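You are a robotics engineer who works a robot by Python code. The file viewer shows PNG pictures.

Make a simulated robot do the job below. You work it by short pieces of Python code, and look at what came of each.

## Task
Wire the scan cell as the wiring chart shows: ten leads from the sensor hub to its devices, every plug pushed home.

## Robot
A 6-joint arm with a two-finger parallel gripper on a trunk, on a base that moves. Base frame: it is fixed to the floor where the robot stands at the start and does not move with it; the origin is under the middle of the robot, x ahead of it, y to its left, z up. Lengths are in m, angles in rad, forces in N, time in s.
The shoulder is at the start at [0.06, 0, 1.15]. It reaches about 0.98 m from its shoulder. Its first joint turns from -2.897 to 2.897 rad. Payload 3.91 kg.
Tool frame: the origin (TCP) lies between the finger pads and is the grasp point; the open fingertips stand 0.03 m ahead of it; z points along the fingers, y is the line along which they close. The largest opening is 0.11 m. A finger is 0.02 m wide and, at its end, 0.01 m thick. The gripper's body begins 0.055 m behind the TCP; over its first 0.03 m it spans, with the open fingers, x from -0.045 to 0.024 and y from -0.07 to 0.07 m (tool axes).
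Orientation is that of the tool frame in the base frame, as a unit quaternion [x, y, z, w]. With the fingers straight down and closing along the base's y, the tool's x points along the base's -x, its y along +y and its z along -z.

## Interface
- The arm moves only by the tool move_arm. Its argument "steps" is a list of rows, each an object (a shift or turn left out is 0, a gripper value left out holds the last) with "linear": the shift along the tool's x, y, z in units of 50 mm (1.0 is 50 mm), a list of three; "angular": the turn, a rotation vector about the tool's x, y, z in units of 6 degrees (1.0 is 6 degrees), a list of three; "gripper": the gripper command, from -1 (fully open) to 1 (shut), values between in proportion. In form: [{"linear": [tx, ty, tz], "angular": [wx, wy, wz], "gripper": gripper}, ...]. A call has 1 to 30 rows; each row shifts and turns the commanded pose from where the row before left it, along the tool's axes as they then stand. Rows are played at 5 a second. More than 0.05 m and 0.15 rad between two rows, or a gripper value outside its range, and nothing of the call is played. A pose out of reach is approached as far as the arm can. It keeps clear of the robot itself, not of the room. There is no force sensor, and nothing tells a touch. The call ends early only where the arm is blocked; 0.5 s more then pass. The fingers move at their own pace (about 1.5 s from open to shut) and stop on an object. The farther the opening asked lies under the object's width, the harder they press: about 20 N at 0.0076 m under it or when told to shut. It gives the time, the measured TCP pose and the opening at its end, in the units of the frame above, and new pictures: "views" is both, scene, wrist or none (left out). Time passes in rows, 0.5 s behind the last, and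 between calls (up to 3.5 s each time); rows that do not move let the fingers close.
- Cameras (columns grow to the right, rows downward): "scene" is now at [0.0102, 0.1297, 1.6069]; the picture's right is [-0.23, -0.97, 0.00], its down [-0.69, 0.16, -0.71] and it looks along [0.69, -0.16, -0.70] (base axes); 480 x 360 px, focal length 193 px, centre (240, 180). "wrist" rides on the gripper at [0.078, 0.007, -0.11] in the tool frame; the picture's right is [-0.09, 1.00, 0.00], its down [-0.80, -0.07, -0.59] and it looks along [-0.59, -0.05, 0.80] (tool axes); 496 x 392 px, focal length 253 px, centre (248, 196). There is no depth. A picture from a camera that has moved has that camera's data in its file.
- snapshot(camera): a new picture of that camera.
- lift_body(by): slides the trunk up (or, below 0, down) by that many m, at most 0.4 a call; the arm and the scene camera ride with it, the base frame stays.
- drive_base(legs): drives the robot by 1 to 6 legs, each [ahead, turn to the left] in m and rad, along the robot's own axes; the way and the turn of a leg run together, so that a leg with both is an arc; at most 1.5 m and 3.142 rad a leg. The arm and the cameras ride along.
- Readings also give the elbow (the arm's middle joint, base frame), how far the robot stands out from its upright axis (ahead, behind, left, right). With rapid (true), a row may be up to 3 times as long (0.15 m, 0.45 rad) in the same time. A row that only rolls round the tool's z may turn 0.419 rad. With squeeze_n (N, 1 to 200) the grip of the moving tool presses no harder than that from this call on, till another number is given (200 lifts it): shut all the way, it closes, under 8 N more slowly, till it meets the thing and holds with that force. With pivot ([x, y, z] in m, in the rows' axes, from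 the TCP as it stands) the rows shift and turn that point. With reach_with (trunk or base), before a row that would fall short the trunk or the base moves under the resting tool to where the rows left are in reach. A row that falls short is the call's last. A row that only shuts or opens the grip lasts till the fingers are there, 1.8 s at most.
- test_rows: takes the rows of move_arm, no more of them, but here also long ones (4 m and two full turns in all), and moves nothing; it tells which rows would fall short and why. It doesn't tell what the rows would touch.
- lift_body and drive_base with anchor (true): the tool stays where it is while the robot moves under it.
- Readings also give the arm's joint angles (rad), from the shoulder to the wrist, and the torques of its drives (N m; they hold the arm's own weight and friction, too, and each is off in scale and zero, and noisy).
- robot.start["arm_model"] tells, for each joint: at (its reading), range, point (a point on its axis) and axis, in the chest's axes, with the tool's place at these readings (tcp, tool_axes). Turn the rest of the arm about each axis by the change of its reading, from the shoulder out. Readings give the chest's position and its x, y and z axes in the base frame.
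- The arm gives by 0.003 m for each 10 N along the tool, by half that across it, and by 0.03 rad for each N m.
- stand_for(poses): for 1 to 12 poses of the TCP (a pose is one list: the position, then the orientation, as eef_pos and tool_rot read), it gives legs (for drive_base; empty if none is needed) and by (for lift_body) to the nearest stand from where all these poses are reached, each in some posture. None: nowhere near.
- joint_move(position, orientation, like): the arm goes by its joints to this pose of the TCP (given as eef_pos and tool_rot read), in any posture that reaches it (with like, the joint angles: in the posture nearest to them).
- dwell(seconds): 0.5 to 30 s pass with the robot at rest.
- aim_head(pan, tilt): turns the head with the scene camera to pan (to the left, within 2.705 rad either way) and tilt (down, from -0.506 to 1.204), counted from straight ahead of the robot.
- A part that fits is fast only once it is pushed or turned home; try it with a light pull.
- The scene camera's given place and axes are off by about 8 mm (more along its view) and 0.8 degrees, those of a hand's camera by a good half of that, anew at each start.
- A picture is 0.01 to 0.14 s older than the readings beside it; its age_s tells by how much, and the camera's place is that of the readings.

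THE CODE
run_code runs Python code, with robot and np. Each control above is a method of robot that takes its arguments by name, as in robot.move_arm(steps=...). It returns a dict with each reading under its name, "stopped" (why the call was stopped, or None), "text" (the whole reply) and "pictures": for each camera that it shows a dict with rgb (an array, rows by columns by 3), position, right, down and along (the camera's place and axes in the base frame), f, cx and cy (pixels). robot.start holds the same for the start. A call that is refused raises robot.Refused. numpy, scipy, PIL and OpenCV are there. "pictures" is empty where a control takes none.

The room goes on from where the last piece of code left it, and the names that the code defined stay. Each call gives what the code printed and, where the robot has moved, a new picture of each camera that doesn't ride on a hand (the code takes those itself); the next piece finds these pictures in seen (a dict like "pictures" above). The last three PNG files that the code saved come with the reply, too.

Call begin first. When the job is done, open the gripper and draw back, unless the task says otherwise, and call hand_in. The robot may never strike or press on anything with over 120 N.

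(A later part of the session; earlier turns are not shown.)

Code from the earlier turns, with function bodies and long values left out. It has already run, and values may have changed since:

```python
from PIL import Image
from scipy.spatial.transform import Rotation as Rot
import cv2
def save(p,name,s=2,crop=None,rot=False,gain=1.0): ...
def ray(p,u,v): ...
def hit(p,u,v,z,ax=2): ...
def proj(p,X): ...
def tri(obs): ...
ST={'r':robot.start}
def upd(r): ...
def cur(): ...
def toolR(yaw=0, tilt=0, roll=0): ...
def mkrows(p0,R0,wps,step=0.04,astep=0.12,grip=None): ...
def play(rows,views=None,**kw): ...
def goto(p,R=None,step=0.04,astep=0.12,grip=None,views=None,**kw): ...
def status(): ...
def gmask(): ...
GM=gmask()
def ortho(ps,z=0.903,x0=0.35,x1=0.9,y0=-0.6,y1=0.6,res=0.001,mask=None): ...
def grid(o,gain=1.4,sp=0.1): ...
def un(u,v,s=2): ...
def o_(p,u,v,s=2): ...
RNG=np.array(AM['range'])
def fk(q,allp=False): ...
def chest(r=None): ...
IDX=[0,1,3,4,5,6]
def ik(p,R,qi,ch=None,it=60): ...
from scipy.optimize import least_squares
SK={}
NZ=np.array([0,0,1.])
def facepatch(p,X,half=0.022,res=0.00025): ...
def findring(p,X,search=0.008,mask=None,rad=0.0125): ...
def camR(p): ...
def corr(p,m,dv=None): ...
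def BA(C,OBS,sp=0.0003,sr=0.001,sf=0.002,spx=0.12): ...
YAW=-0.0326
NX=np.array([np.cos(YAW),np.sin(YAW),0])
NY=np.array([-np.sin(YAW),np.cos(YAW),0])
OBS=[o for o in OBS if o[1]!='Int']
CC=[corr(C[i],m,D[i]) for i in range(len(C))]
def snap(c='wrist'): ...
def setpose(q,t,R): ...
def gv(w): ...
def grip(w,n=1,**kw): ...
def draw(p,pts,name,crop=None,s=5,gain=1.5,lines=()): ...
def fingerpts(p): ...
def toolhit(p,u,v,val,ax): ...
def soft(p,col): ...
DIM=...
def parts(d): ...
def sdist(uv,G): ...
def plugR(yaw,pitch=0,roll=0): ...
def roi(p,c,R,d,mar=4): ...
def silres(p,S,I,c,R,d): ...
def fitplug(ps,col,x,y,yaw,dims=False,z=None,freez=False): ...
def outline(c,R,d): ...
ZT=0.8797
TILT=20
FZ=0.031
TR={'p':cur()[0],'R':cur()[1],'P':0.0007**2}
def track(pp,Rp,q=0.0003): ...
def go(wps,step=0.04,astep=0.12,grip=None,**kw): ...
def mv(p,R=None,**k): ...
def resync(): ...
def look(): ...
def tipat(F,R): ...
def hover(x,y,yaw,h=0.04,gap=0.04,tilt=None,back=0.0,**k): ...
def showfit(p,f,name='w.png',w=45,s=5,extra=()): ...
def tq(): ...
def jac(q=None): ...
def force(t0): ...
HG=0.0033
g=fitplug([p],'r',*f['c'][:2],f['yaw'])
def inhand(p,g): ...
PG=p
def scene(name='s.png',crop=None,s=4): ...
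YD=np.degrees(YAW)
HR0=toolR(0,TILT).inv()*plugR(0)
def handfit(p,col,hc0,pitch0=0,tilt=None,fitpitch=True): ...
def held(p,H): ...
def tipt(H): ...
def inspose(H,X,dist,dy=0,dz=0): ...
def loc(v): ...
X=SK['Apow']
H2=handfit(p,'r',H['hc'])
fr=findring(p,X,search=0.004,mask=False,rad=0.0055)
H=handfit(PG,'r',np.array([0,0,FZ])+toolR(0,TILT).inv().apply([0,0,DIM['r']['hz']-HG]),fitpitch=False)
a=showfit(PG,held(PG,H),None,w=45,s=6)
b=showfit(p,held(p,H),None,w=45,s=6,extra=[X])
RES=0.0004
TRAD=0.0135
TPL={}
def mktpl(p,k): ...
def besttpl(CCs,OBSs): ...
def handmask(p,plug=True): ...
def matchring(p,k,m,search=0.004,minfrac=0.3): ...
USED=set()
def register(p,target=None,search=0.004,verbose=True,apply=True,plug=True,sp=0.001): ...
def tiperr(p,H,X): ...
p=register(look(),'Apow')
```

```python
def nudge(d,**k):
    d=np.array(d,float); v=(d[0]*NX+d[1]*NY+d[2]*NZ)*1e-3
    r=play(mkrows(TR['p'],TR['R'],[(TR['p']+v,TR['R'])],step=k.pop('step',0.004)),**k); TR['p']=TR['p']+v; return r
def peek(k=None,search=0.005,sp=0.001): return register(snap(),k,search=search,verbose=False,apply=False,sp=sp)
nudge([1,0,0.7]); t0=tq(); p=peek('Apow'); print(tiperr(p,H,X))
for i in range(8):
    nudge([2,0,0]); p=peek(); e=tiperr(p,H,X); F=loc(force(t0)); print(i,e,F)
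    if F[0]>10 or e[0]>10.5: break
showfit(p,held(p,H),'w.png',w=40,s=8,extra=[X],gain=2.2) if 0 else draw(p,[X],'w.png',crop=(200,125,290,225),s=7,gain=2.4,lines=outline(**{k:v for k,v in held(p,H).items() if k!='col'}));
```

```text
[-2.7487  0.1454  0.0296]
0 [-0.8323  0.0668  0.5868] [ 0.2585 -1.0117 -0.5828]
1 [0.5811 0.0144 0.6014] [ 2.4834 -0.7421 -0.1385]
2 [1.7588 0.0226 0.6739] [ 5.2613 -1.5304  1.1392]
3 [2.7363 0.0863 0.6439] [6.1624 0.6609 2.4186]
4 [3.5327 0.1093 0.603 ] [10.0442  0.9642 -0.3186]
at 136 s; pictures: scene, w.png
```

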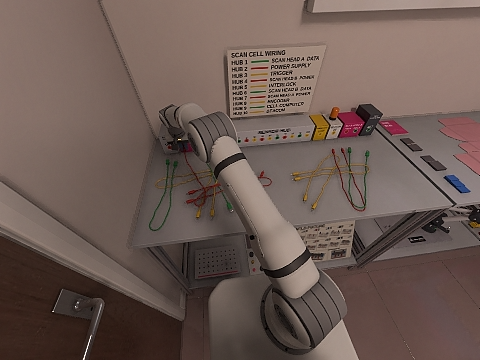

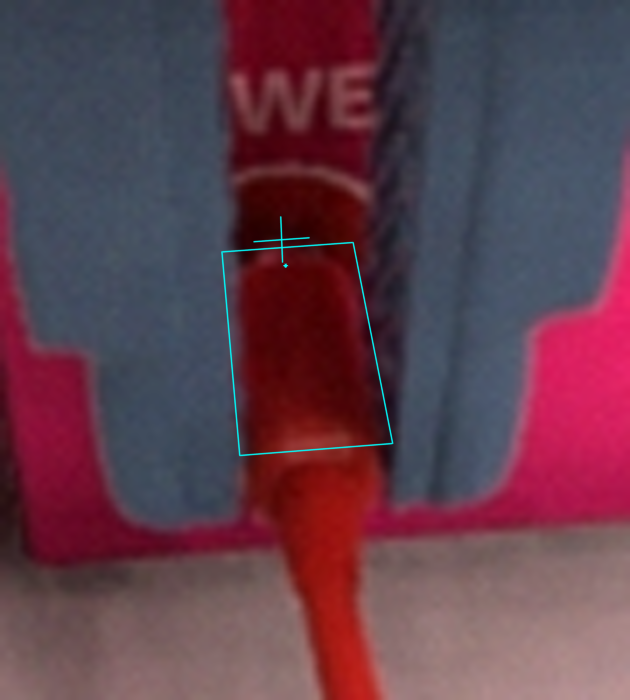

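```python
def handview(p,H,name='w.png',X=None,gain=2.2,s=6):
    return draw(p,[] if X is None else [X],name,crop=(200,125,290,225),s=s,gain=gain,lines=outline(**{k:v for k,v in held(p,H).items() if k!='col'}))
for i in range(8):
    nudge([1.5,0,0]); p=peek(search=0.005); e=tiperr(p,H,X); F=loc(force(t0)); print(i,e,F,(plugR(YD).inv()*p['R']*H['hR']).as_euler('ZYX',degrees=True))
    if F[0]>20 or e[0]>10.5: break
handview(p,H,X=X);
```

```text
0 [3.8162 0.0256 0.6841] [11.361   0.076  -0.3799] [ 0.2655  0.5371 -0.0053]
1 [6.5504 0.0375 0.6546] [ 8.0213 -0.4568  0.3044] [ 0.2855  0.3914 -0.0021]
2 [7.8248 0.0639 0.6155] [11.6076 -0.3138 -0.8586] [ 0.2428  0.4376 -0.0162]
3 [8.1397 0.0805 0.5977] [12.8692 -0.3001 -0.0576] [ 0.235   0.5992 -0.0247]
4 [8.189  0.1056 0.5585] [17.1316 -0.7762  0.7741] [ 0.2089  0.8239 -0.0756]
5 [8.2074 0.1168 0.488 ] [18.3759 -1.227   1.6313] [ 0.2436  0.9723 -0.0825]
6 [9.6439 0.0762 0.2598] [16.9917 -1.8344  2.2328] [ 0.2446  1.1107 -0.0266]
7 [11.0947  0.0869  0.2213] [18.4038 -1.2526  0.8191] [ 0.2377  1.0376 -0.0075]
at 139 s; pictures: scene, w.png
```

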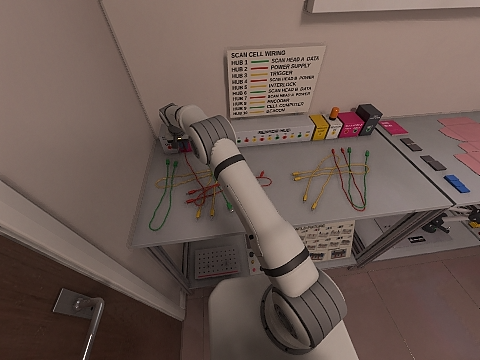

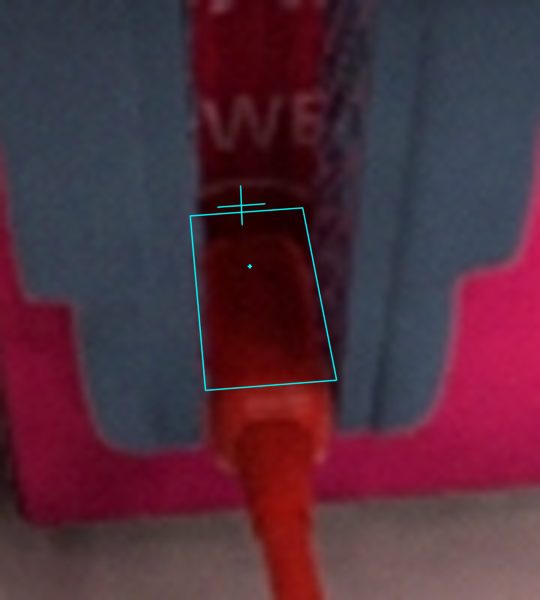

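```python
for d in (-4,-2,-1.5,-1):
    nudge([d,0,0]); p=peek(); e=tiperr(p,H,X); F=loc(force(t0)); print(d,e,F)
    if F[0]<-2: break
nudge([1,0,0])
grip(0.022,n=2); resync()
go([(TR['p']-NX*0.012+NZ*0.03,None),(TR['p']-NX*0.035+NZ*0.06-NY*0.04,toolR(30,15))],step=0.015,grip=0.022)
grip(0.07,n=2)
p=register(look(),plug=False); USED.add('Apow')
def seated(p,k,col,name=None,s=6,w=40):
    d=DIM[col];g=dict(c=SK[k]-NX*d['L']/2,R=plugR(YD),d=d)
    u,v=proj(p,g['c']).astype(int); u=int(np.clip(u,w,496-w));v=int(np.clip(v,w,392-w))
    return draw(p,[],name,crop=(u-w,v-w,u+w,v+w),s=s,gain=2,lines=outline(g['c'],g['R'],d)[:1])
seated(p,'Apow','r','w.png',s=8);
```

```text
-4 [11.4078  0.0665  0.2977] [ 9.945  -1.9066  2.514 ]
-2 [11.3717  0.0709  0.3186] [ 4.9666 -1.5733  2.4339]
-1.5 [11.366   0.0439  0.3237] [ 2.5083 -1.4615  1.5579]
-1 [11.3707  0.0713  0.3339] [ 0.3211 -1.1303  1.5455]
 reg [ 0.62  0.82 -0.8  -0.27 -0.02  1.09] Adat:0.94(-0.1,-0.1) Enc:0.95(0.1,0.1) Apow:0.75(0.0,-0.1)
at 145 s; pictures: scene, w.png
```

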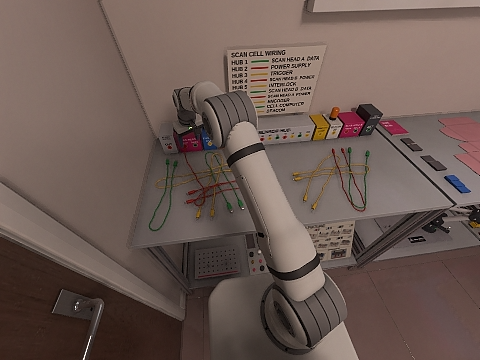

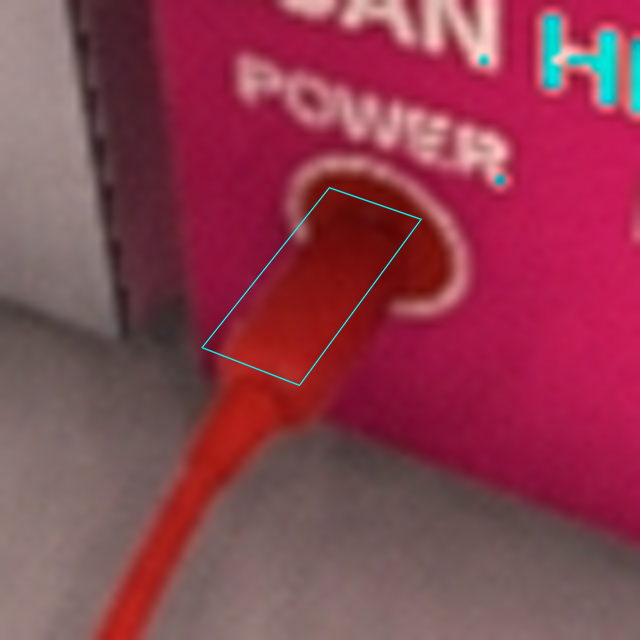

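```python
go([([0.86,0.30,1.05],toolR(60,10)),([0.915,0.35,1.045],toolR(88,0))],step=0.03); status()
p=look(); u,v=proj(p,SK['Apow']).astype(int)
draw(p,[],'w.png',crop=(u-40,v-30,u+40,v+30),s=10,gain=2.0,lines=[[SK['Apow']+NY*0.02,SK['Apow']+NY*0.012],[SK['Apow']-NY*0.02,SK['Apow']-NY*0.012]]);
```

```text
off target by 0.0186 [-0.013  -0.0132  0.0018]
t 147.5 pos [0.902  0.3368 1.0468] z [ 0.0145  0.0414 -0.999 ] -x [0.152  0.9874 0.0431] gap 0.0701 q [-0.393, 1.248, 0.0, 0.18, 0.035, 1.684, -1.037]
at 148 s; pictures: scene, w.png
```

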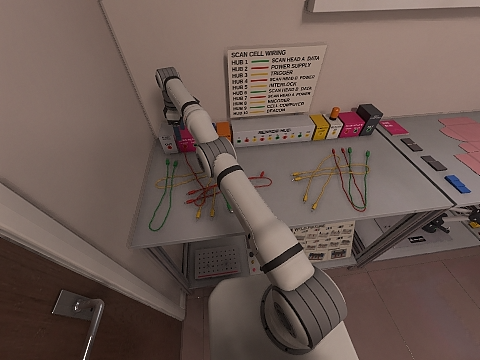

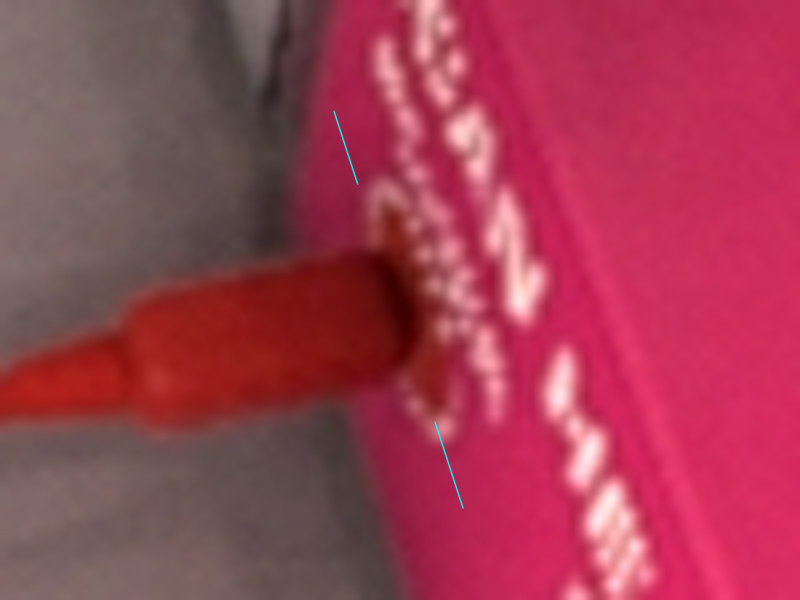

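```python
def ytr(R=None):
    R=TR['R'] if R is None else R
    a=(R*toolR(0,0).inv()).as_euler('ZXY',degrees=True); y=a[0]
    q=ST['r']['joint angles']; guess=-np.degrees(q[6]+q[0]+q[4]*np.cos(q[5])); y+=360*np.round((guess-y)/360)
    return y,-a[2],a[1]
def route(wps):
    # wps: (pos,yaw,tilt) with unwrapped yaw; split so that turns go the intended way
    y0,t0,_=ytr();p0=TR['p'];out=[]
    for p1,y1,t1 in wps:
        p1=np.array(p1,float);n=max(1,int(np.ceil(abs(y1-y0)/30)))
        for i in range(1,n+1):
            s=i/n;out.append((p0+(p1-p0)*s,toolR(y0+(y1-y0)*s,t0+(t1-t0)*s)))
        p0,y0,t0=p1,y1,t1
    return out
def check(W,verbose=False):
    q=np.array(ST['r']['joint angles']);p0,R0=TR['p'],TR['R'];worst=9
    for p1,R1 in W:
        R1=R0 if R1 is None else R1
        rv=(R0.inv()*R1).as_rotvec();n=int(max(np.linalg.norm(np.array(p1)-p0)/0.03,np.linalg.norm(rv)/0.1))+1
        for i in range(1,n+1):
            pp=p0+(np.array(p1)-p0)*i/n;q,e=ik(pp,R0*Rot.from_rotvec(rv*i/n),q)
            mg=np.minimum(q-RNG[:,0],RNG[:,1]-q)[IDX];mg[2]=min(mg[2],RNG[3,1]-q[3],q[3]-0.25)
            if e>1e-3 or mg.min()<0.01: return 'unreachable at %s q %s'%(pp,np.round(q,2))
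        p0,R0=np.array(p1),R1
    if verbose: print('end q',np.round(q,2))
def travel(wps,**k):
    W=route(wps);c=check(W)
    if c: raise RuntimeError(c)
    return go(W,**k)
def Ftcp(x,y,h,yaw,tilt=None): return tipat([x,y,ZT+h],toolR(yaw,TILT if tilt is None else tilt))
def over(col,x,y,yaw,zs=1.04,gap=0.04,show=True,h=0.05):
    global PF
    y0,t0,_=ytr();p0=TR['p'];tg=Ftcp(x,y,h,yaw);w=[]
    if np.linalg.norm((tg-p0)[:2])>0.04 or abs(y0-yaw)>25:
        if p0[2]<zs-0.01: w.append(([min(p0[0],0.86),p0[1],zs],y0,t0))
        w.append(([tg[0],tg[1],zs],yaw,TILT))
    travel(w+[(tg,yaw,TILT)],grip=gap)
    p=look();f=fitplug([p],col,x,y,yaw);PF=f
    print('fit',f['c'],'yaw %.1f rms %.2f'%(f['yaw'],f['rms']))
    if show: showfit(p,f,'w.png',w=75,s=4)
    return f
def pick(f,gap=None,lift=0.035,back=0.0,dyaw=0):
    global H,PG
    col=f['col'];d=DIM[col];gap=gap or d['W']+0.012
    hover(*f['c'][:2],f['yaw']+dyaw,h=0.024,gap=gap,step=0.015,back=back)
    p=look();g=fitplug([p],col,*f['c'][:2],f['yaw'])
    if np.linalg.norm(g['c']-f['c'])<0.004 and abs(g['yaw']-f['yaw'])<6: f=g
    else: print('refit differs',g['c'],g['yaw'])
    hover(*f['c'][:2],f['yaw']+dyaw,h=0.009,gap=gap,step=0.008,back=back);t0=tq();look()
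    hover(*f['c'][:2],f['yaw']+dyaw,h=HG,gap=gap,step=0.003,back=back);F=force(t0)
    p0=look();upd(robot.move_arm(steps=[{'gripper':1}]+[{}]*2))
    PG=look();h=PG['tcp'][2]+PG['R'].apply([0,0,FZ])[2]-ZT
    s=(f['c']-PG['tcp']-PG['R'].apply([0,0,FZ]))@f['R'].apply([1,0,0])
    R0=toolR(0,TILT).inv()
    H=dict(col=col,d=d,hR=R0*plugR(0),hc=np.array([0,0,FZ])+R0.apply([s,-0.0002,d['hz']-h]))
    print('grasp h %.4f s %.4f gap %.4f Fz %.1f'%(h,s,PG['gap'],F[2]))
    ims=[handview(PG,H,None,s=4,gain=1.8)]
    if lift:
        mv(TR['p']+[0,0,lift],step=0.012);p=look();ims.append(handview(p,H,None,s=4,gain=1.8))
    Image.fromarray(np.hstack(ims)).save('w.png')
    return H
def align(k,dist,tol=0.45,n=3,dy=0,dz=0):
    X=SK[k]
    go([inspose(H,X,dist,dy,dz)],step=0.01)
    for i in range(n+1):
        p=register(look(),k,verbose=False,search=0.005); e=tiperr(p,H,X)-np.array([0,dy,dz])*1000
        if max(abs(e[1]),abs(e[2]))<tol or i==n: break
        nudge([0.3,-0.8*e[1],-0.8*e[2]])
    print('aligned',k,e); return p
def approach(k,via=(),step=0.02):
    X=SK[k];p1,R=inspose(H,X,0.03,0,0.045)
    travel(list(via)+[(p1,YD,TILT)],step=step)
    go([inspose(H,X,0.02,0,0.008)],step=0.015)
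    p=align(k,0.014,tol=1.0,n=1); a=handview(p,H,None,X=X,s=4)
    Image.fromarray(np.hstack([handview(PG,H,None,s=4,gain=1.8),a])).save('w.png'); return p
def push(k,fmax=16.5,dy=0,dz=0):
    global T0,LOG
    X=SK[k];p=align(k,0.0045,dy=dy,dz=dz);ims=[handview(p,H,None,X=X,s=4)]
    nudge([1.5,0,0]);T0=tq();pin=H['d']['pin']*1000;LOG=[];still=0;cmd=0;F=np.zeros(3)
    for i in range(22):
        st=2.0 if F[0]<12 else 1.2
        nudge([st,0,0]);cmd+=st;p=peek();e=tiperr(p,H,X);F=loc(force(T0));LOG.append((e[0],F[0]))
        if F[0]>fmax or e[0]>pin+2.2: break
        if e[0]<2.0 and F[0]>11: print('not entering');break
    print(' '.join('%.1f/%.0fN'%l for l in LOG),'lat',e[1:],'F',F)
    ims.append(handview(p,H,None,X=X,s=4));Image.fromarray(np.hstack(ims)).save('w.png')
    return e[0]>pin-2.5 and F[0]>13.5
def release(k,pull=True):
    X=SK[k];p=peek();e0=tiperr(p,H,X)[0];F=loc(force(T0));tot=0
    d=0.36*F[0]+0.5;nudge([-d,0,0])
    for i in range(5):
        F=loc(force(T0))
        if F[0]<-2.0: break
        nudge([-1.2,0,0])
    e1=tiperr(peek(),H,X)[0];print('pull %.1f N, moved %.1f mm'%(F[0],e1-e0))
    nudge([1.2,0,0]);grip(H['d']['W']+0.009,n=2);resync()
    go([(TR['p']-NX*0.004+NZ*0.025,None),(TR['p']-NX*0.02+NZ*0.06,None)],step=0.015)
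    grip(0.06,n=1);p=register(look(),plug=False,verbose=False);USED.add(k)
    seated(p,k,H['col'],'w2.png',s=3,w=90);return p
def seated(p,k,col,name=None,s=6,w=40):
    d=DIM[col];g=dict(c=SK[k]-NX*d['L']/2,R=plugR(YD),d=d)
    u,v=proj(p,g['c']).astype(int); u=int(np.clip(u,w,496-w));v=int(np.clip(v,w,392-w))
    return draw(p,[],name,crop=(u-w,v-w,u+w,v+w),s=s,gain=1.8,lines=outline(g['c'],g['R'],d)[:1])
def mapview(ps,name='o.png',res=0.0007,**k):
    a=dict(x0=0.45,x1=0.95,y0=-0.3,y1=0.55);a.update(k)
    save(grid(ortho(ps,z=ZT+0.005,res=res,**a),gain=1.6),name,1)
resync()
travel([([0.82,0.28,1.08],20,10),([0.74,0.28,1.10],0,-5)],grip=0.11); T=[look()]
travel([([0.74,0.0,1.10],0,-5)]); T.append(look())
travel([([0.6,0.15,1.10],0,-10)]); T.append(look())
mapview(T)
```

```text
Traceback (most recent call last):
  File "code34", line 109, in <module>
    travel([([0.82,0.28,1.08],20,10),([0.74,0.28,1.10],0,-5)],grip=0.11); T=[look()]
    ~~~~~~^^^^^^^^^^^^^^^^^^^^^^^^^^^^^^^^^^^^^^^^^^^^^^^^^^^^^^^^^^^^^^
  File "code34", line 29, in travel
    if c: raise RuntimeError(c)
          ^^^^^^^^^^^^^^^^^^^^^
RuntimeError: unreachable at [0.8952 0.3321 1.0496] q [-0.39  1.44  0.    0.03  0.04  1.91 -0.94]
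at 148 s; pictures: none, as the robot has not moved
```

```python
mv([0.85,0.31,1.05],toolR(70,5))
travel([([0.82,0.28,1.08],20,10),([0.74,0.28,1.10],0,-5)],grip=0.11); T=[look()]
travel([([0.74,0.0,1.10],0,-5)]); T.append(look())
travel([([0.6,0.15,1.10],0,-10)]); T.append(look())
mapview(T)
```

```text
at 156 s; pictures: scene, o.png
```

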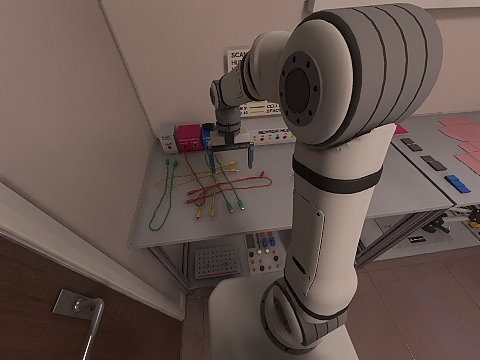

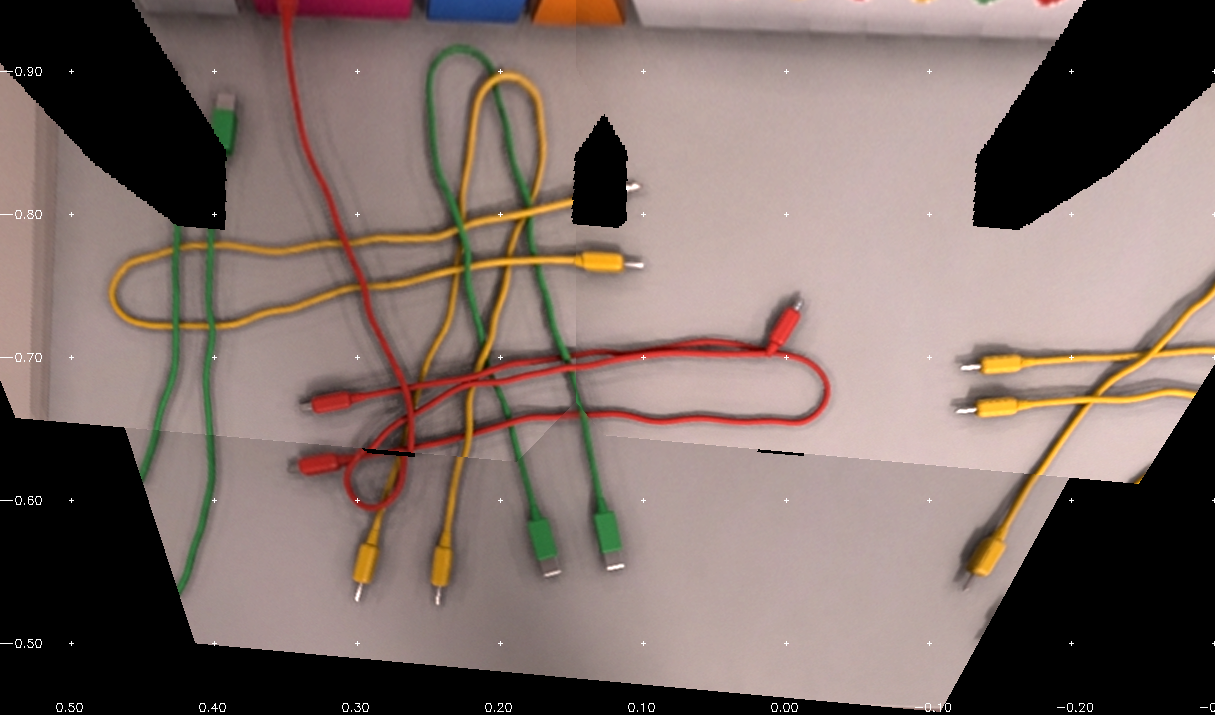

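```python
f=over('r',0.721,0.0,-30); Image.open('w.png').save('w0.png')
if f['rms']<0.2: H=pick(f)
```

```text
fit [0.7209 0.0019 0.8854] yaw -31.9 rms 0.10
grasp h 0.0064 s 0.0003 gap 0.0113 Fz -8.8
at 163 s; pictures: scene, w0.png, w.png
```

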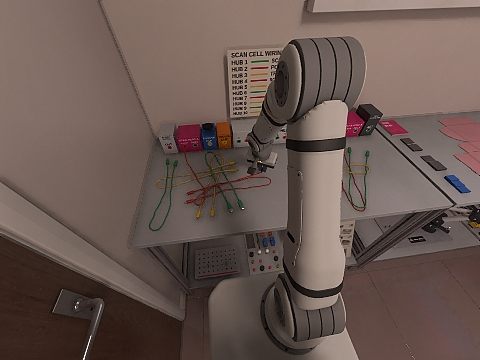

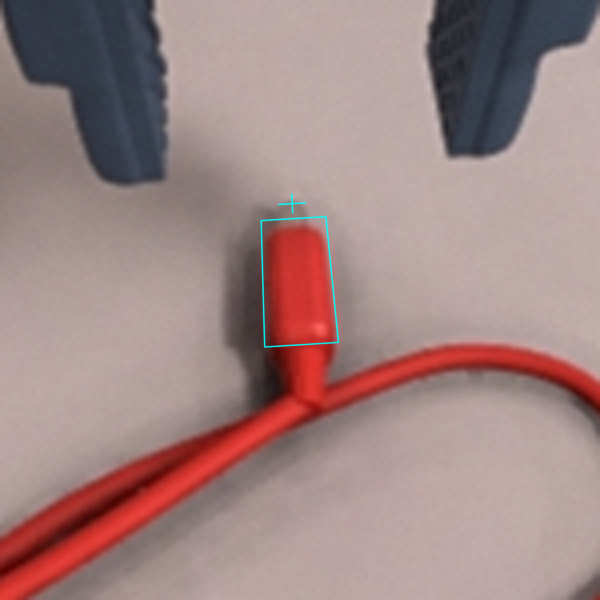

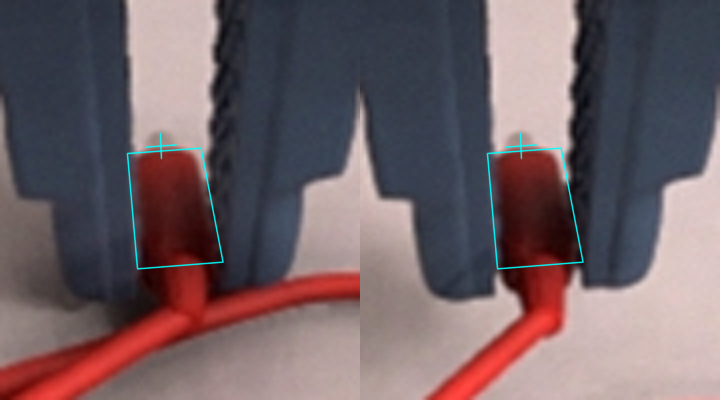

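```python
def place(x,y,yaw,h=None,via=()):
    if h is None:
        h=H['d']['hz']-toolR(0,TILT).apply(H['hc']-[0,0,FZ])[2]+0.001
    travel(list(via)+[(Ftcp(x,y,0.03,yaw),yaw,TILT)],step=0.02)
    mv(Ftcp(x,y,max(h,HG),yaw),step=0.01); grip(H['d']['W']+0.014,n=2)
    mv(Ftcp(x,y,0.05,yaw),step=0.02)
resync()
place(0.79,-0.08,-20)
f=over('r',0.79,-0.08,-20); Image.open('w.png').save('w0.png')
if f['rms']<0.2: H=pick(f)
```

```text
fit [ 0.7917 -0.0813  0.8854] yaw -20.4 rms 0.08
grasp h 0.0031 s -0.0000 gap 0.0110 Fz 1.8
at 173 s; pictures: scene, w0.png, w.png
```

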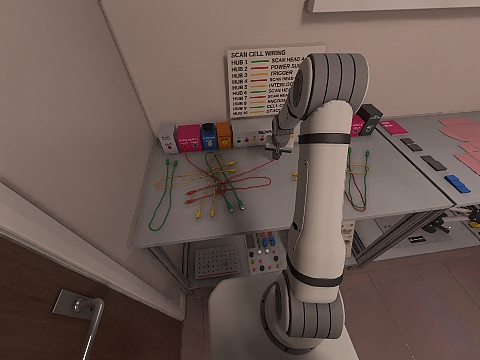

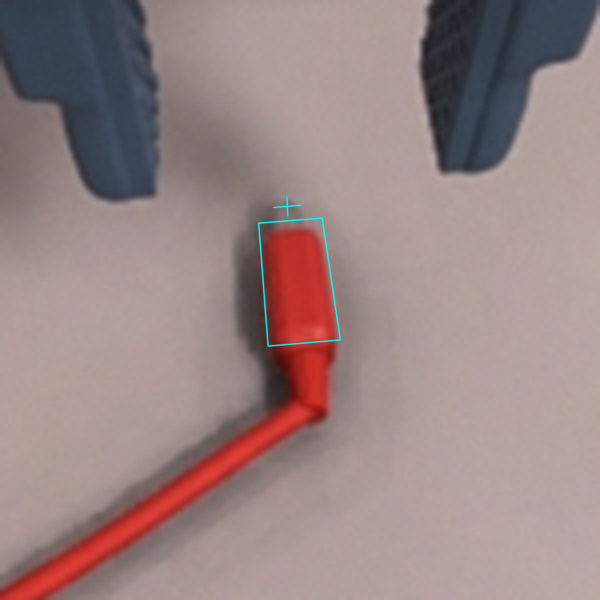

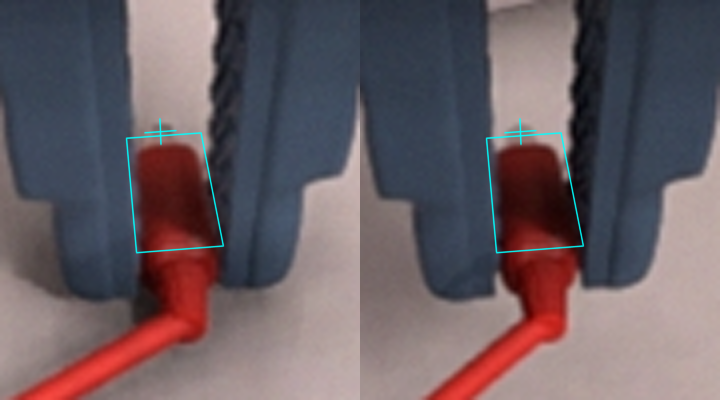

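```python
p=approach('H7'); save(p,'w2.png',2,rot=True,crop=(0,0,496,260),gain=1.4)
```

```text
aligned H7 [-13.7147  -0.0601   0.0431]
at 177 s; pictures: scene, w.png, w2.png
```

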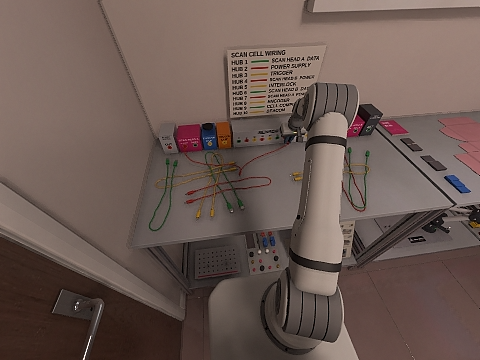

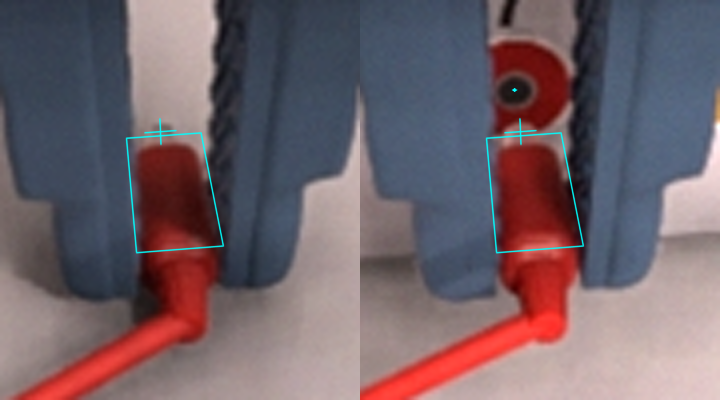

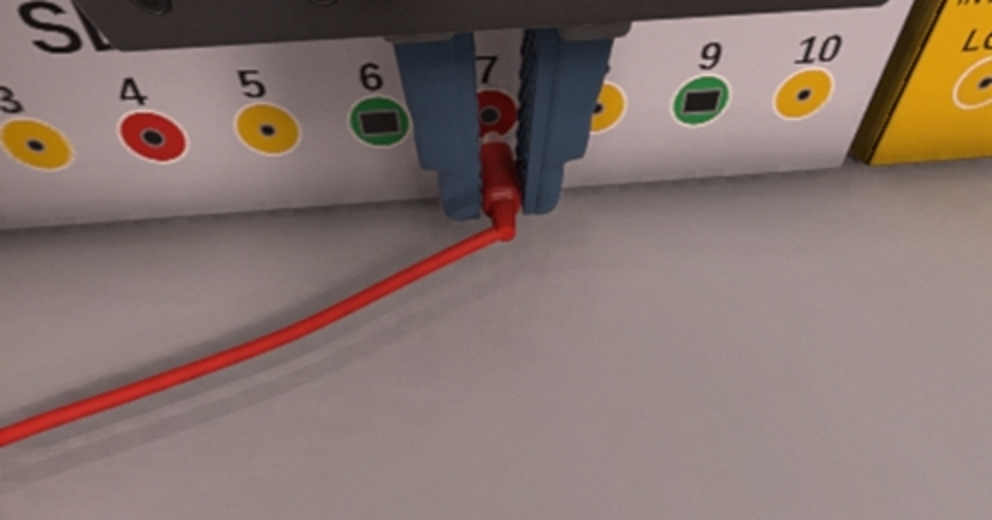

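```python
ok=push('H7'); print(ok)
if ok: release('H7')
```

```text
aligned H7 [-3.3472 -0.0931 -0.4239]
-0.5/-0N 0.6/1N 2.1/2N 3.5/4N 4.2/6N 5.0/9N 7.8/7N 9.3/8N 9.8/13N 9.8/14N 9.8/16N 11.2/16N 12.4/16N lat [-0.1094 -0.9804] F [16.0318  0.4012  2.5617]
True
pull -3.4 N, moved 0.3 mm
at 191 s; pictures: scene, w.png, w2.png
```

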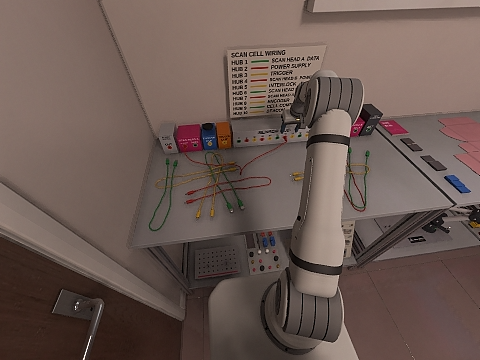

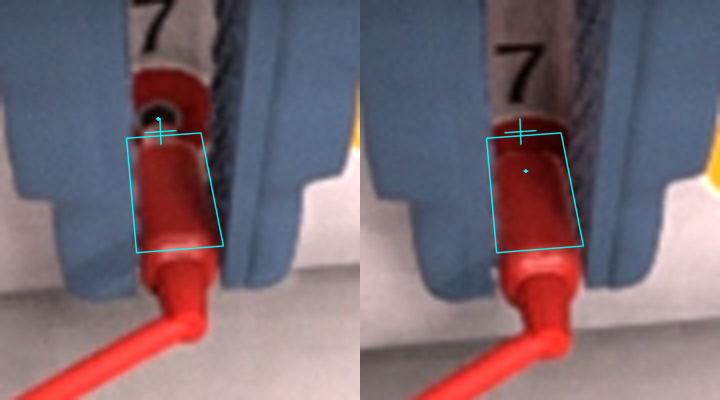

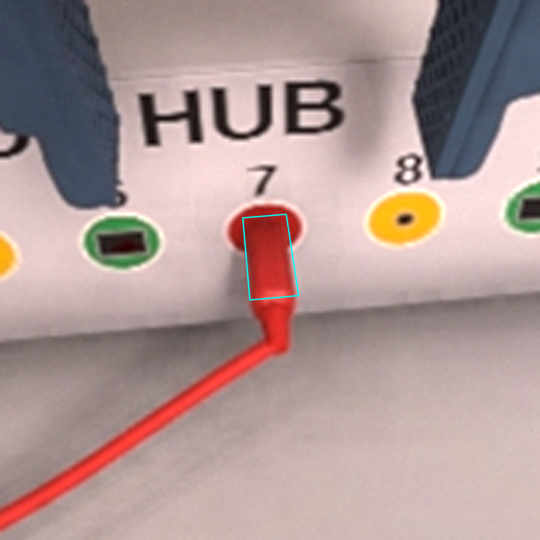

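```python
def survey(pts=((0.76,-0.05),(0.76,0.17),(0.76,0.36),(0.60,0.33),(0.60,0.1),(0.6,-0.12)),z=1.08,**k):
    global T
    y0,t0,_=ytr();p0=TR['p'];T=[]
    if p0[2]<z-0.03: travel([([min(p0[0],0.84),p0[1],z-0.02],y0,t0)])
    for x,y in pts:
        travel([([x,y,z],0,-5 if x>0.65 else -12)],grip=0.11);T.append(look())
    mapview(T,**k)
survey(y0=-0.25)
```

```text
at 201 s; pictures: scene, o.png
```

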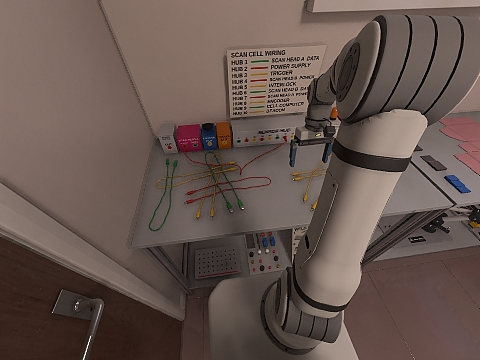

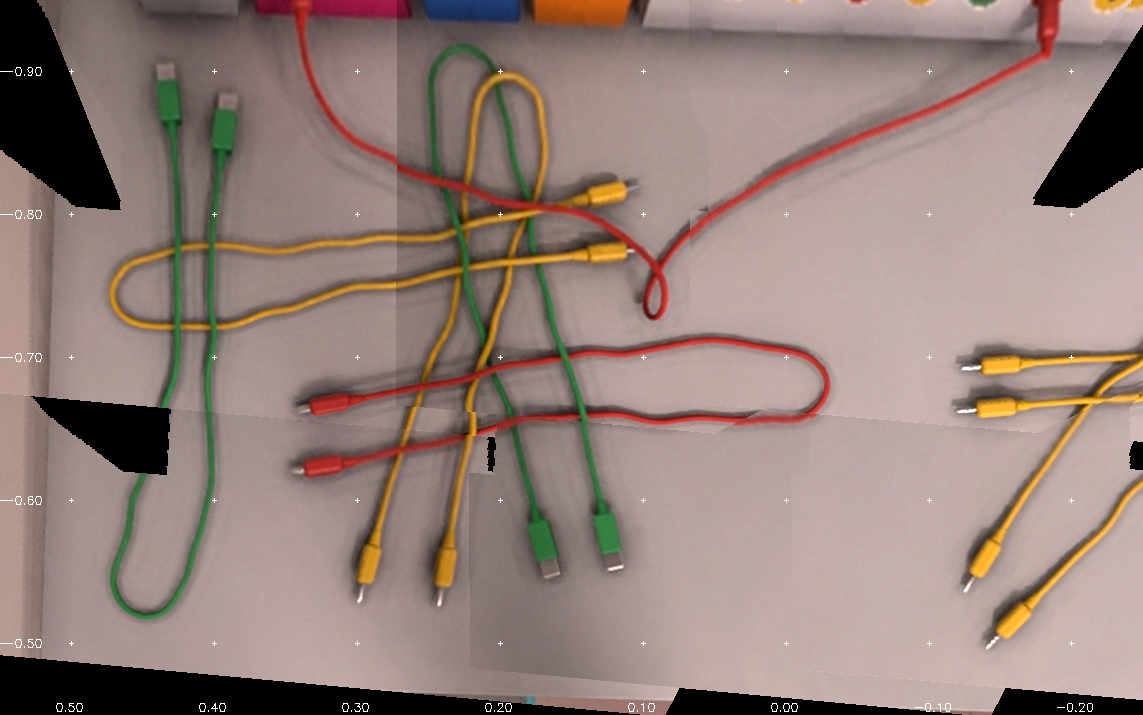

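```python
f=over('y',0.773,0.126,-87)
def foot(p,f,gap,back=0,name='o.png',half=0.06,dyaw=0):
    c=f['c'];o=ortho([p],z=ZT+0.005,x0=c[0]-half,x1=c[0]+half,y0=c[1]-half,y1=c[1]+half,res=0.0002,mask=0*GM);im=grid(o,gain=1.6,sp=0.02)
    R=plugR(f['yaw']+dyaw)
    for s in(-1,1):
        P=c+R.apply([[back+a,s*(gap/2+b),0] for a,b in((-.0105,0),(.0095,0),(.0095,.0115),(-.0105,.0115))])
        cv2.polylines(im,[np.round(np.c_[o[1][1]-P[:,1],o[1][0]-P[:,0]]/0.0002).astype(np.int32)],True,(0,255,255),1)
    if name: Image.fromarray(im).save(name)
    return im
foot(look(),f,0.019);
```

```text
fit [0.774  0.1292 0.8857] yaw -84.2 rms 0.10
at 205 s; pictures: scene, w.png, o.png
```

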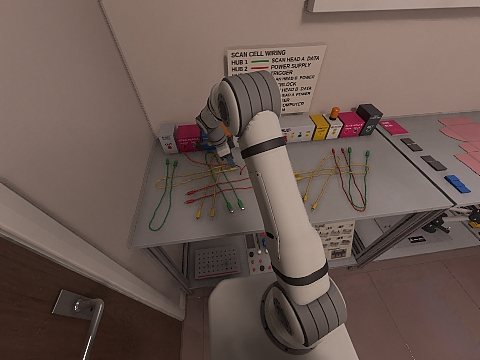

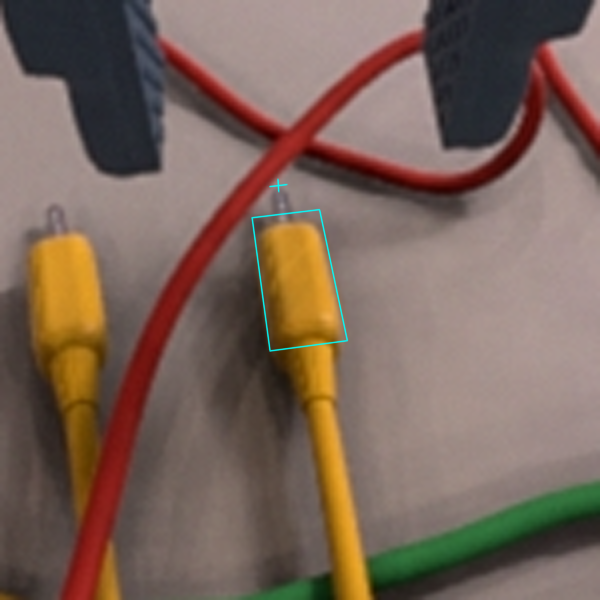

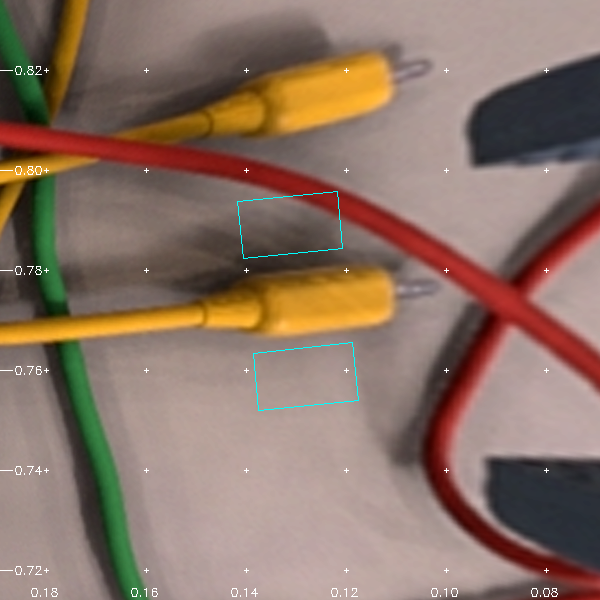

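```python
def pick(f,gap=None,lift=0.035,back=0.0,dyaw=0,force_ok=False):
    global H,PG
    col=f['col'];d=DIM[col];gap=gap or d['W']+0.010
    hover(*f['c'][:2],f['yaw']+dyaw,h=0.024,gap=gap,step=0.015,back=back)
    p=look();g=fitplug([p],col,*f['c'][:2],f['yaw'])
    if np.linalg.norm(g['c']-f['c'])<0.004 and abs(g['yaw']-f['yaw'])<6: f=g
    else: print('refit differs',g['c'],g['yaw'])
    hover(*f['c'][:2],f['yaw']+dyaw,h=0.015,gap=gap,step=0.008,back=back);t0=tq();look()
    hover(*f['c'][:2],f['yaw']+dyaw,h=0.008,gap=gap,step=0.004,back=back);F=force(t0)
    if F[2]>-5:
        look();hover(*f['c'][:2],f['yaw']+dyaw,h=HG,gap=gap,step=0.003,back=back);F=force(t0)
    if F[2]<-5 and not force_ok:
        p=snap();print('blocked, Fz %.1f'%F[2]);handview(p,dict(col=col,d=d,hR=HR0,hc=np.array([0,0,FZ])),'w.png');hover(*f['c'][:2],f['yaw']+dyaw,h=0.03,gap=gap,back=back,step=0.01);return None
    p0=look();upd(robot.move_arm(steps=[{'gripper':1}]+[{}]*2))
    PG=look();h=PG['tcp'][2]+PG['R'].apply([0,0,FZ])[2]-ZT
    s=(f['c']-PG['tcp']-PG['R'].apply([0,0,FZ]))@f['R'].apply([1,0,0])
    R0=toolR(0,TILT).inv()
    H=dict(col=col,d=d,hR=R0*plugR(0),hc=np.array([0,0,FZ])+R0.apply([s,-0.0001,d['hz']-h]))
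    print('grasp h %.4f s %.4f gap %.4f Fz %.1f'%(h,s,PG['gap'],F[2]))
    ims=[handview(PG,H,None,s=4,gain=1.8)]
    if lift:
        mv(TR['p']+[0,0,lift],step=0.012);p=look();ims.append(handview(p,H,None,s=4,gain=1.8))
    Image.fromarray(np.hstack(ims)).save('w.png')
    return H
r=pick(f,gap=0.019,back=-0.003,lift=0)
```

```text
blocked, Fz -5.3
at 209 s; pictures: scene, w.png
```

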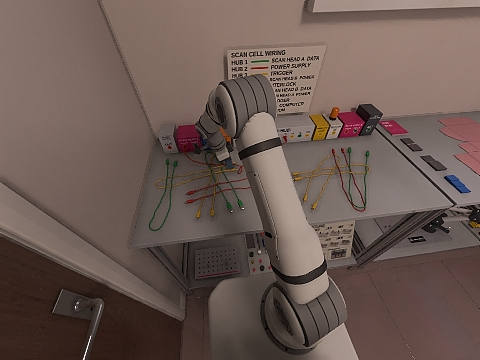

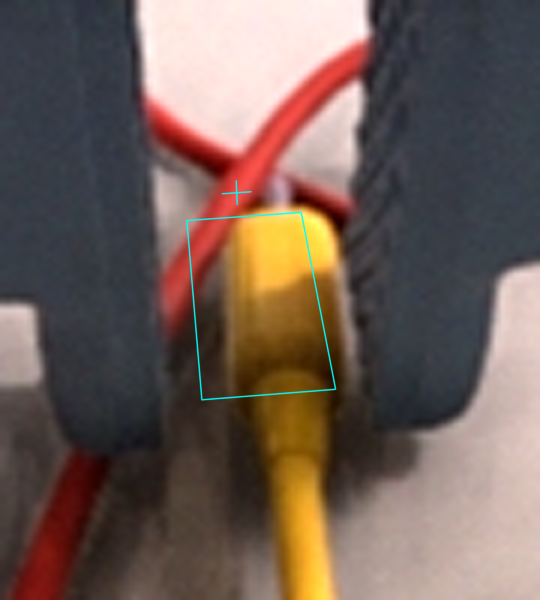

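```python
resync()
f=over('y',*f['c'][:2],f['yaw'],show=False)
p=look(); a=foot(p,f,0.019,back=-0.02,name=None); b=showfit(p,f,None,w=75,s=4)
Image.fromarray(np.hstack([a[:600,:600],b])).save('o.png')
```

```text
fit [0.7721 0.1286 0.8857] yaw -88.7 rms 0.12
at 210 s; pictures: scene, o.png
```

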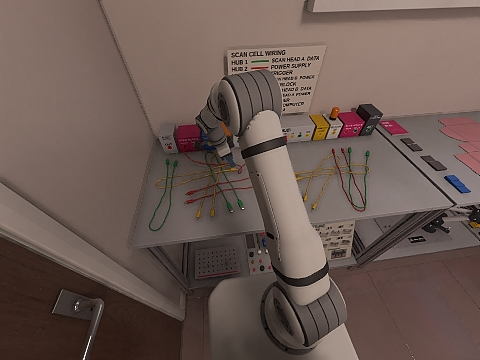

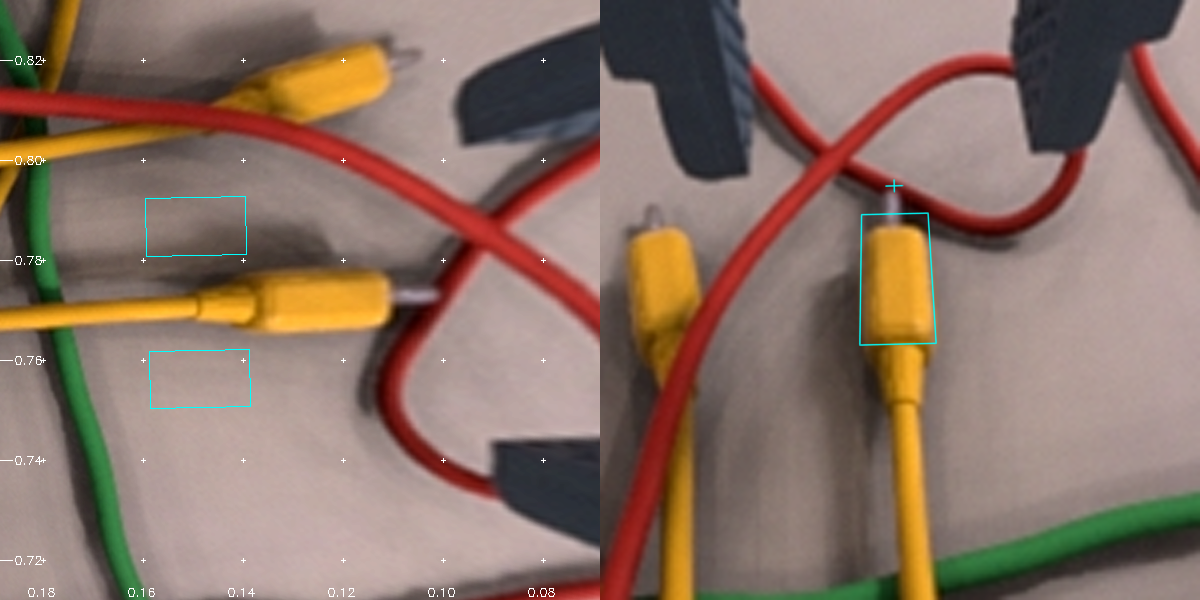

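```python
def pick(f,gap=None,lift=0.035,back=0.0,dyaw=0,force_ok=False,slide=0.0,side=0.0):
    global H,PG
    col=f['col'];d=DIM[col];gap=gap or d['W']+0.010
    def hv(h,b,step,sd=side):
        c=f['c']+f['R'].apply([0,sd,0]);hover(c[0],c[1],f['yaw']+dyaw,h=h,gap=gap,step=step,back=b)
    hv(0.026,back+slide,0.015)
    p=look();g=fitplug([p],col,*f['c'][:2],f['yaw'])
    if np.linalg.norm(g['c']-f['c'])<0.004 and abs(g['yaw']-f['yaw'])<6: f=g
    else: print('refit differs',g['c'],g['yaw'])
    hv(0.015,back+slide,0.008);t0=tq();look()
    hv(0.008,back+slide,0.004);F=force(t0)
    if F[2]>-5:
        look();hv(HG+(0.0007 if slide else 0),back+slide,0.003);F=force(t0)
    if F[2]>-5 and (slide or side):
        look();hv(HG,back,0.004,0.0);F=force(t0)
    if F[2]<-5 and not force_ok:
        p=snap();print('blocked, Fz %.1f'%F[2]);handview(p,dict(col=col,d=d,hR=HR0,hc=np.array([0,0,FZ])),'w.png');mv(TR['p']+[0,0,0.027],step=0.01);resync();return None
    p0=look();upd(robot.move_arm(steps=[{'gripper':1}]+[{}]*2))
    PG=look();h=PG['tcp'][2]+PG['R'].apply([0,0,FZ])[2]-ZT
    s=(f['c']-PG['tcp']-PG['R'].apply([0,0,FZ]))@f['R'].apply([1,0,0])
    R0=toolR(0,TILT).inv()
    H=dict(col=col,d=d,hR=R0*plugR(0),hc=np.array([0,0,FZ])+R0.apply([s,-0.0001,d['hz']-h]))
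    print('grasp h %.4f s %.4f gap %.4f Fz %.1f'%(h,s,PG['gap'],F[2]))
    ims=[handview(PG,H,None,s=4,gain=1.8)]
    if lift:
        mv(TR['p']+[0,0,lift],step=0.012);p=look();ims.append(handview(p,H,None,s=4,gain=1.8))
    Image.fromarray(np.hstack(ims)).save('w.png')
    return H
r=pick(f,gap=0.02,slide=-0.018,lift=0)
if r:
    mv(TR['p']+[-0.005,0.008,0.012],step=0.005); mv(TR['p']+[-0.02,0.0,0.04],step=0.015)
    p=look(); save(p,'w2.png',2,rot=True,crop=(0,0,496,260),gain=1.4)
```

```text
grasp h 0.0034 s -0.0008 gap 0.0109 Fz 1.0
at 218 s; pictures: scene, w.png, w2.png
```

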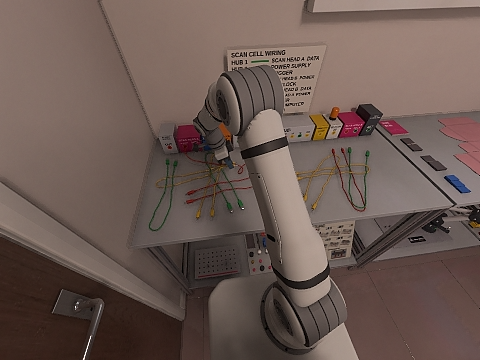

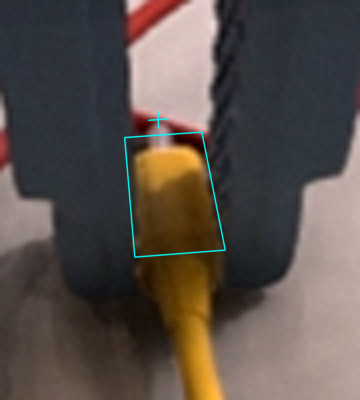

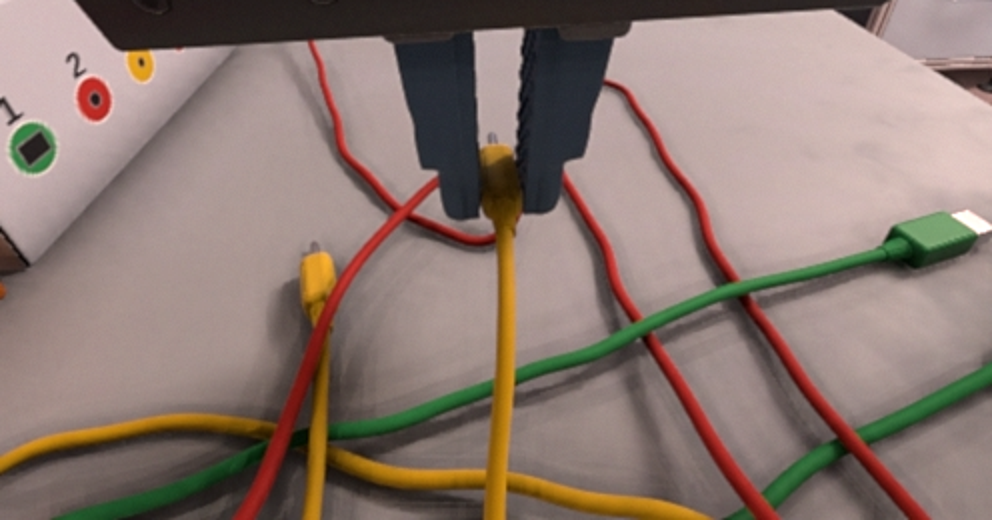

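```python
def scenes(ps,name='s.png',crop=(140,110,330,250),s=3.5):
    ims=[cv2.resize(np.clip(p['rgb'][crop[1]:crop[3],crop[0]:crop[2]]*1.5,0,255).astype(np.uint8),None,fx=s,fy=s,interpolation=cv2.INTER_CUBIC) for p in ps]
    Image.fromarray(np.hstack(ims)).save(name)
travel([([0.70,-0.12,0.99],-95,20)],step=0.015); a=snap('scene'); t0=tq()
travel([([0.66,-0.33,1.02],-100,20)],step=0.015); b=snap('scene'); status()
scenes([a,b])
```

```text
t 225.6 pos [ 0.6581 -0.3307  1.0201] z [-0.0562 -0.3403 -0.9386] -x [-0.1632 -0.9243  0.3449] gap 0.0109 q [0.569, 0.545, 0.0, 1.632, -0.428, 0.862, 1.422]
at 226 s; pictures: scene, s.png
```

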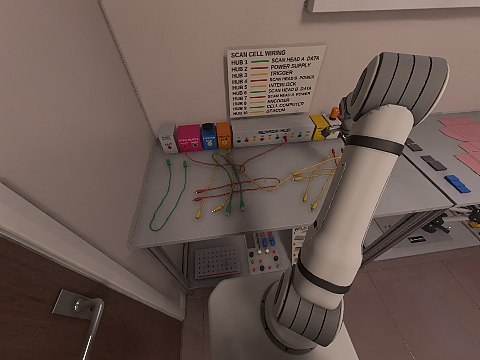

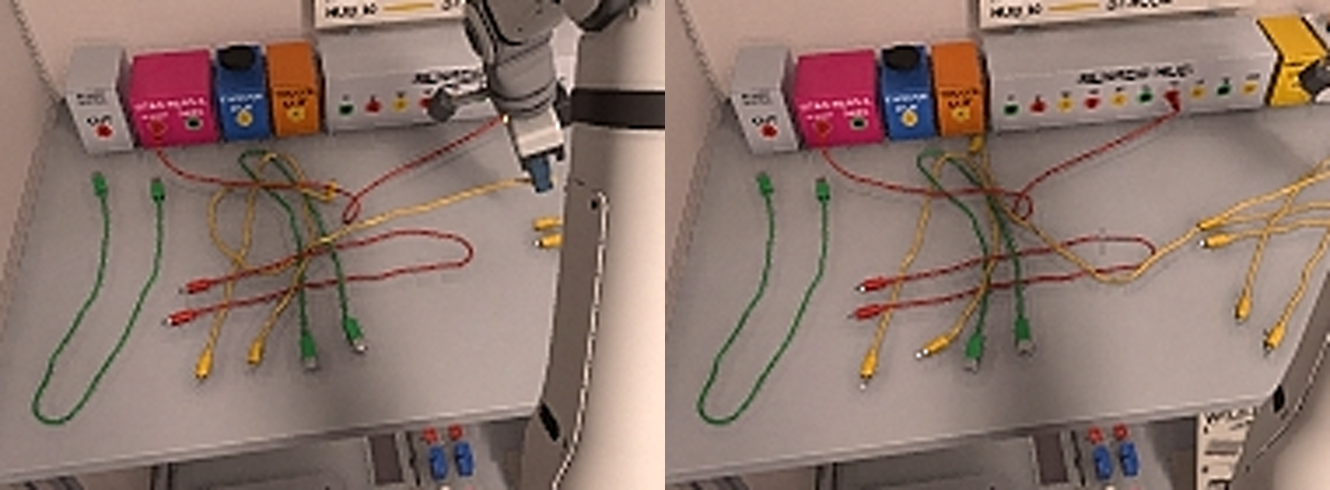

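```python
travel([([0.62,-0.45,1.08],-100,20)],step=0.012); a=snap('scene')
travel([([0.58,-0.52,1.16],-100,20)],step=0.012); b=snap('scene'); status()
scenes([a,b])
```

```text
t 231.1 pos [ 0.579  -0.5202  1.1584] z [-0.0562 -0.3403 -0.9386] -x [-0.1632 -0.9243  0.3449] gap 0.0108 q [0.892, 0.628, 0.0, 1.096, -0.278, 1.187, 0.911]
at 231 s; pictures: scene, s.png
```

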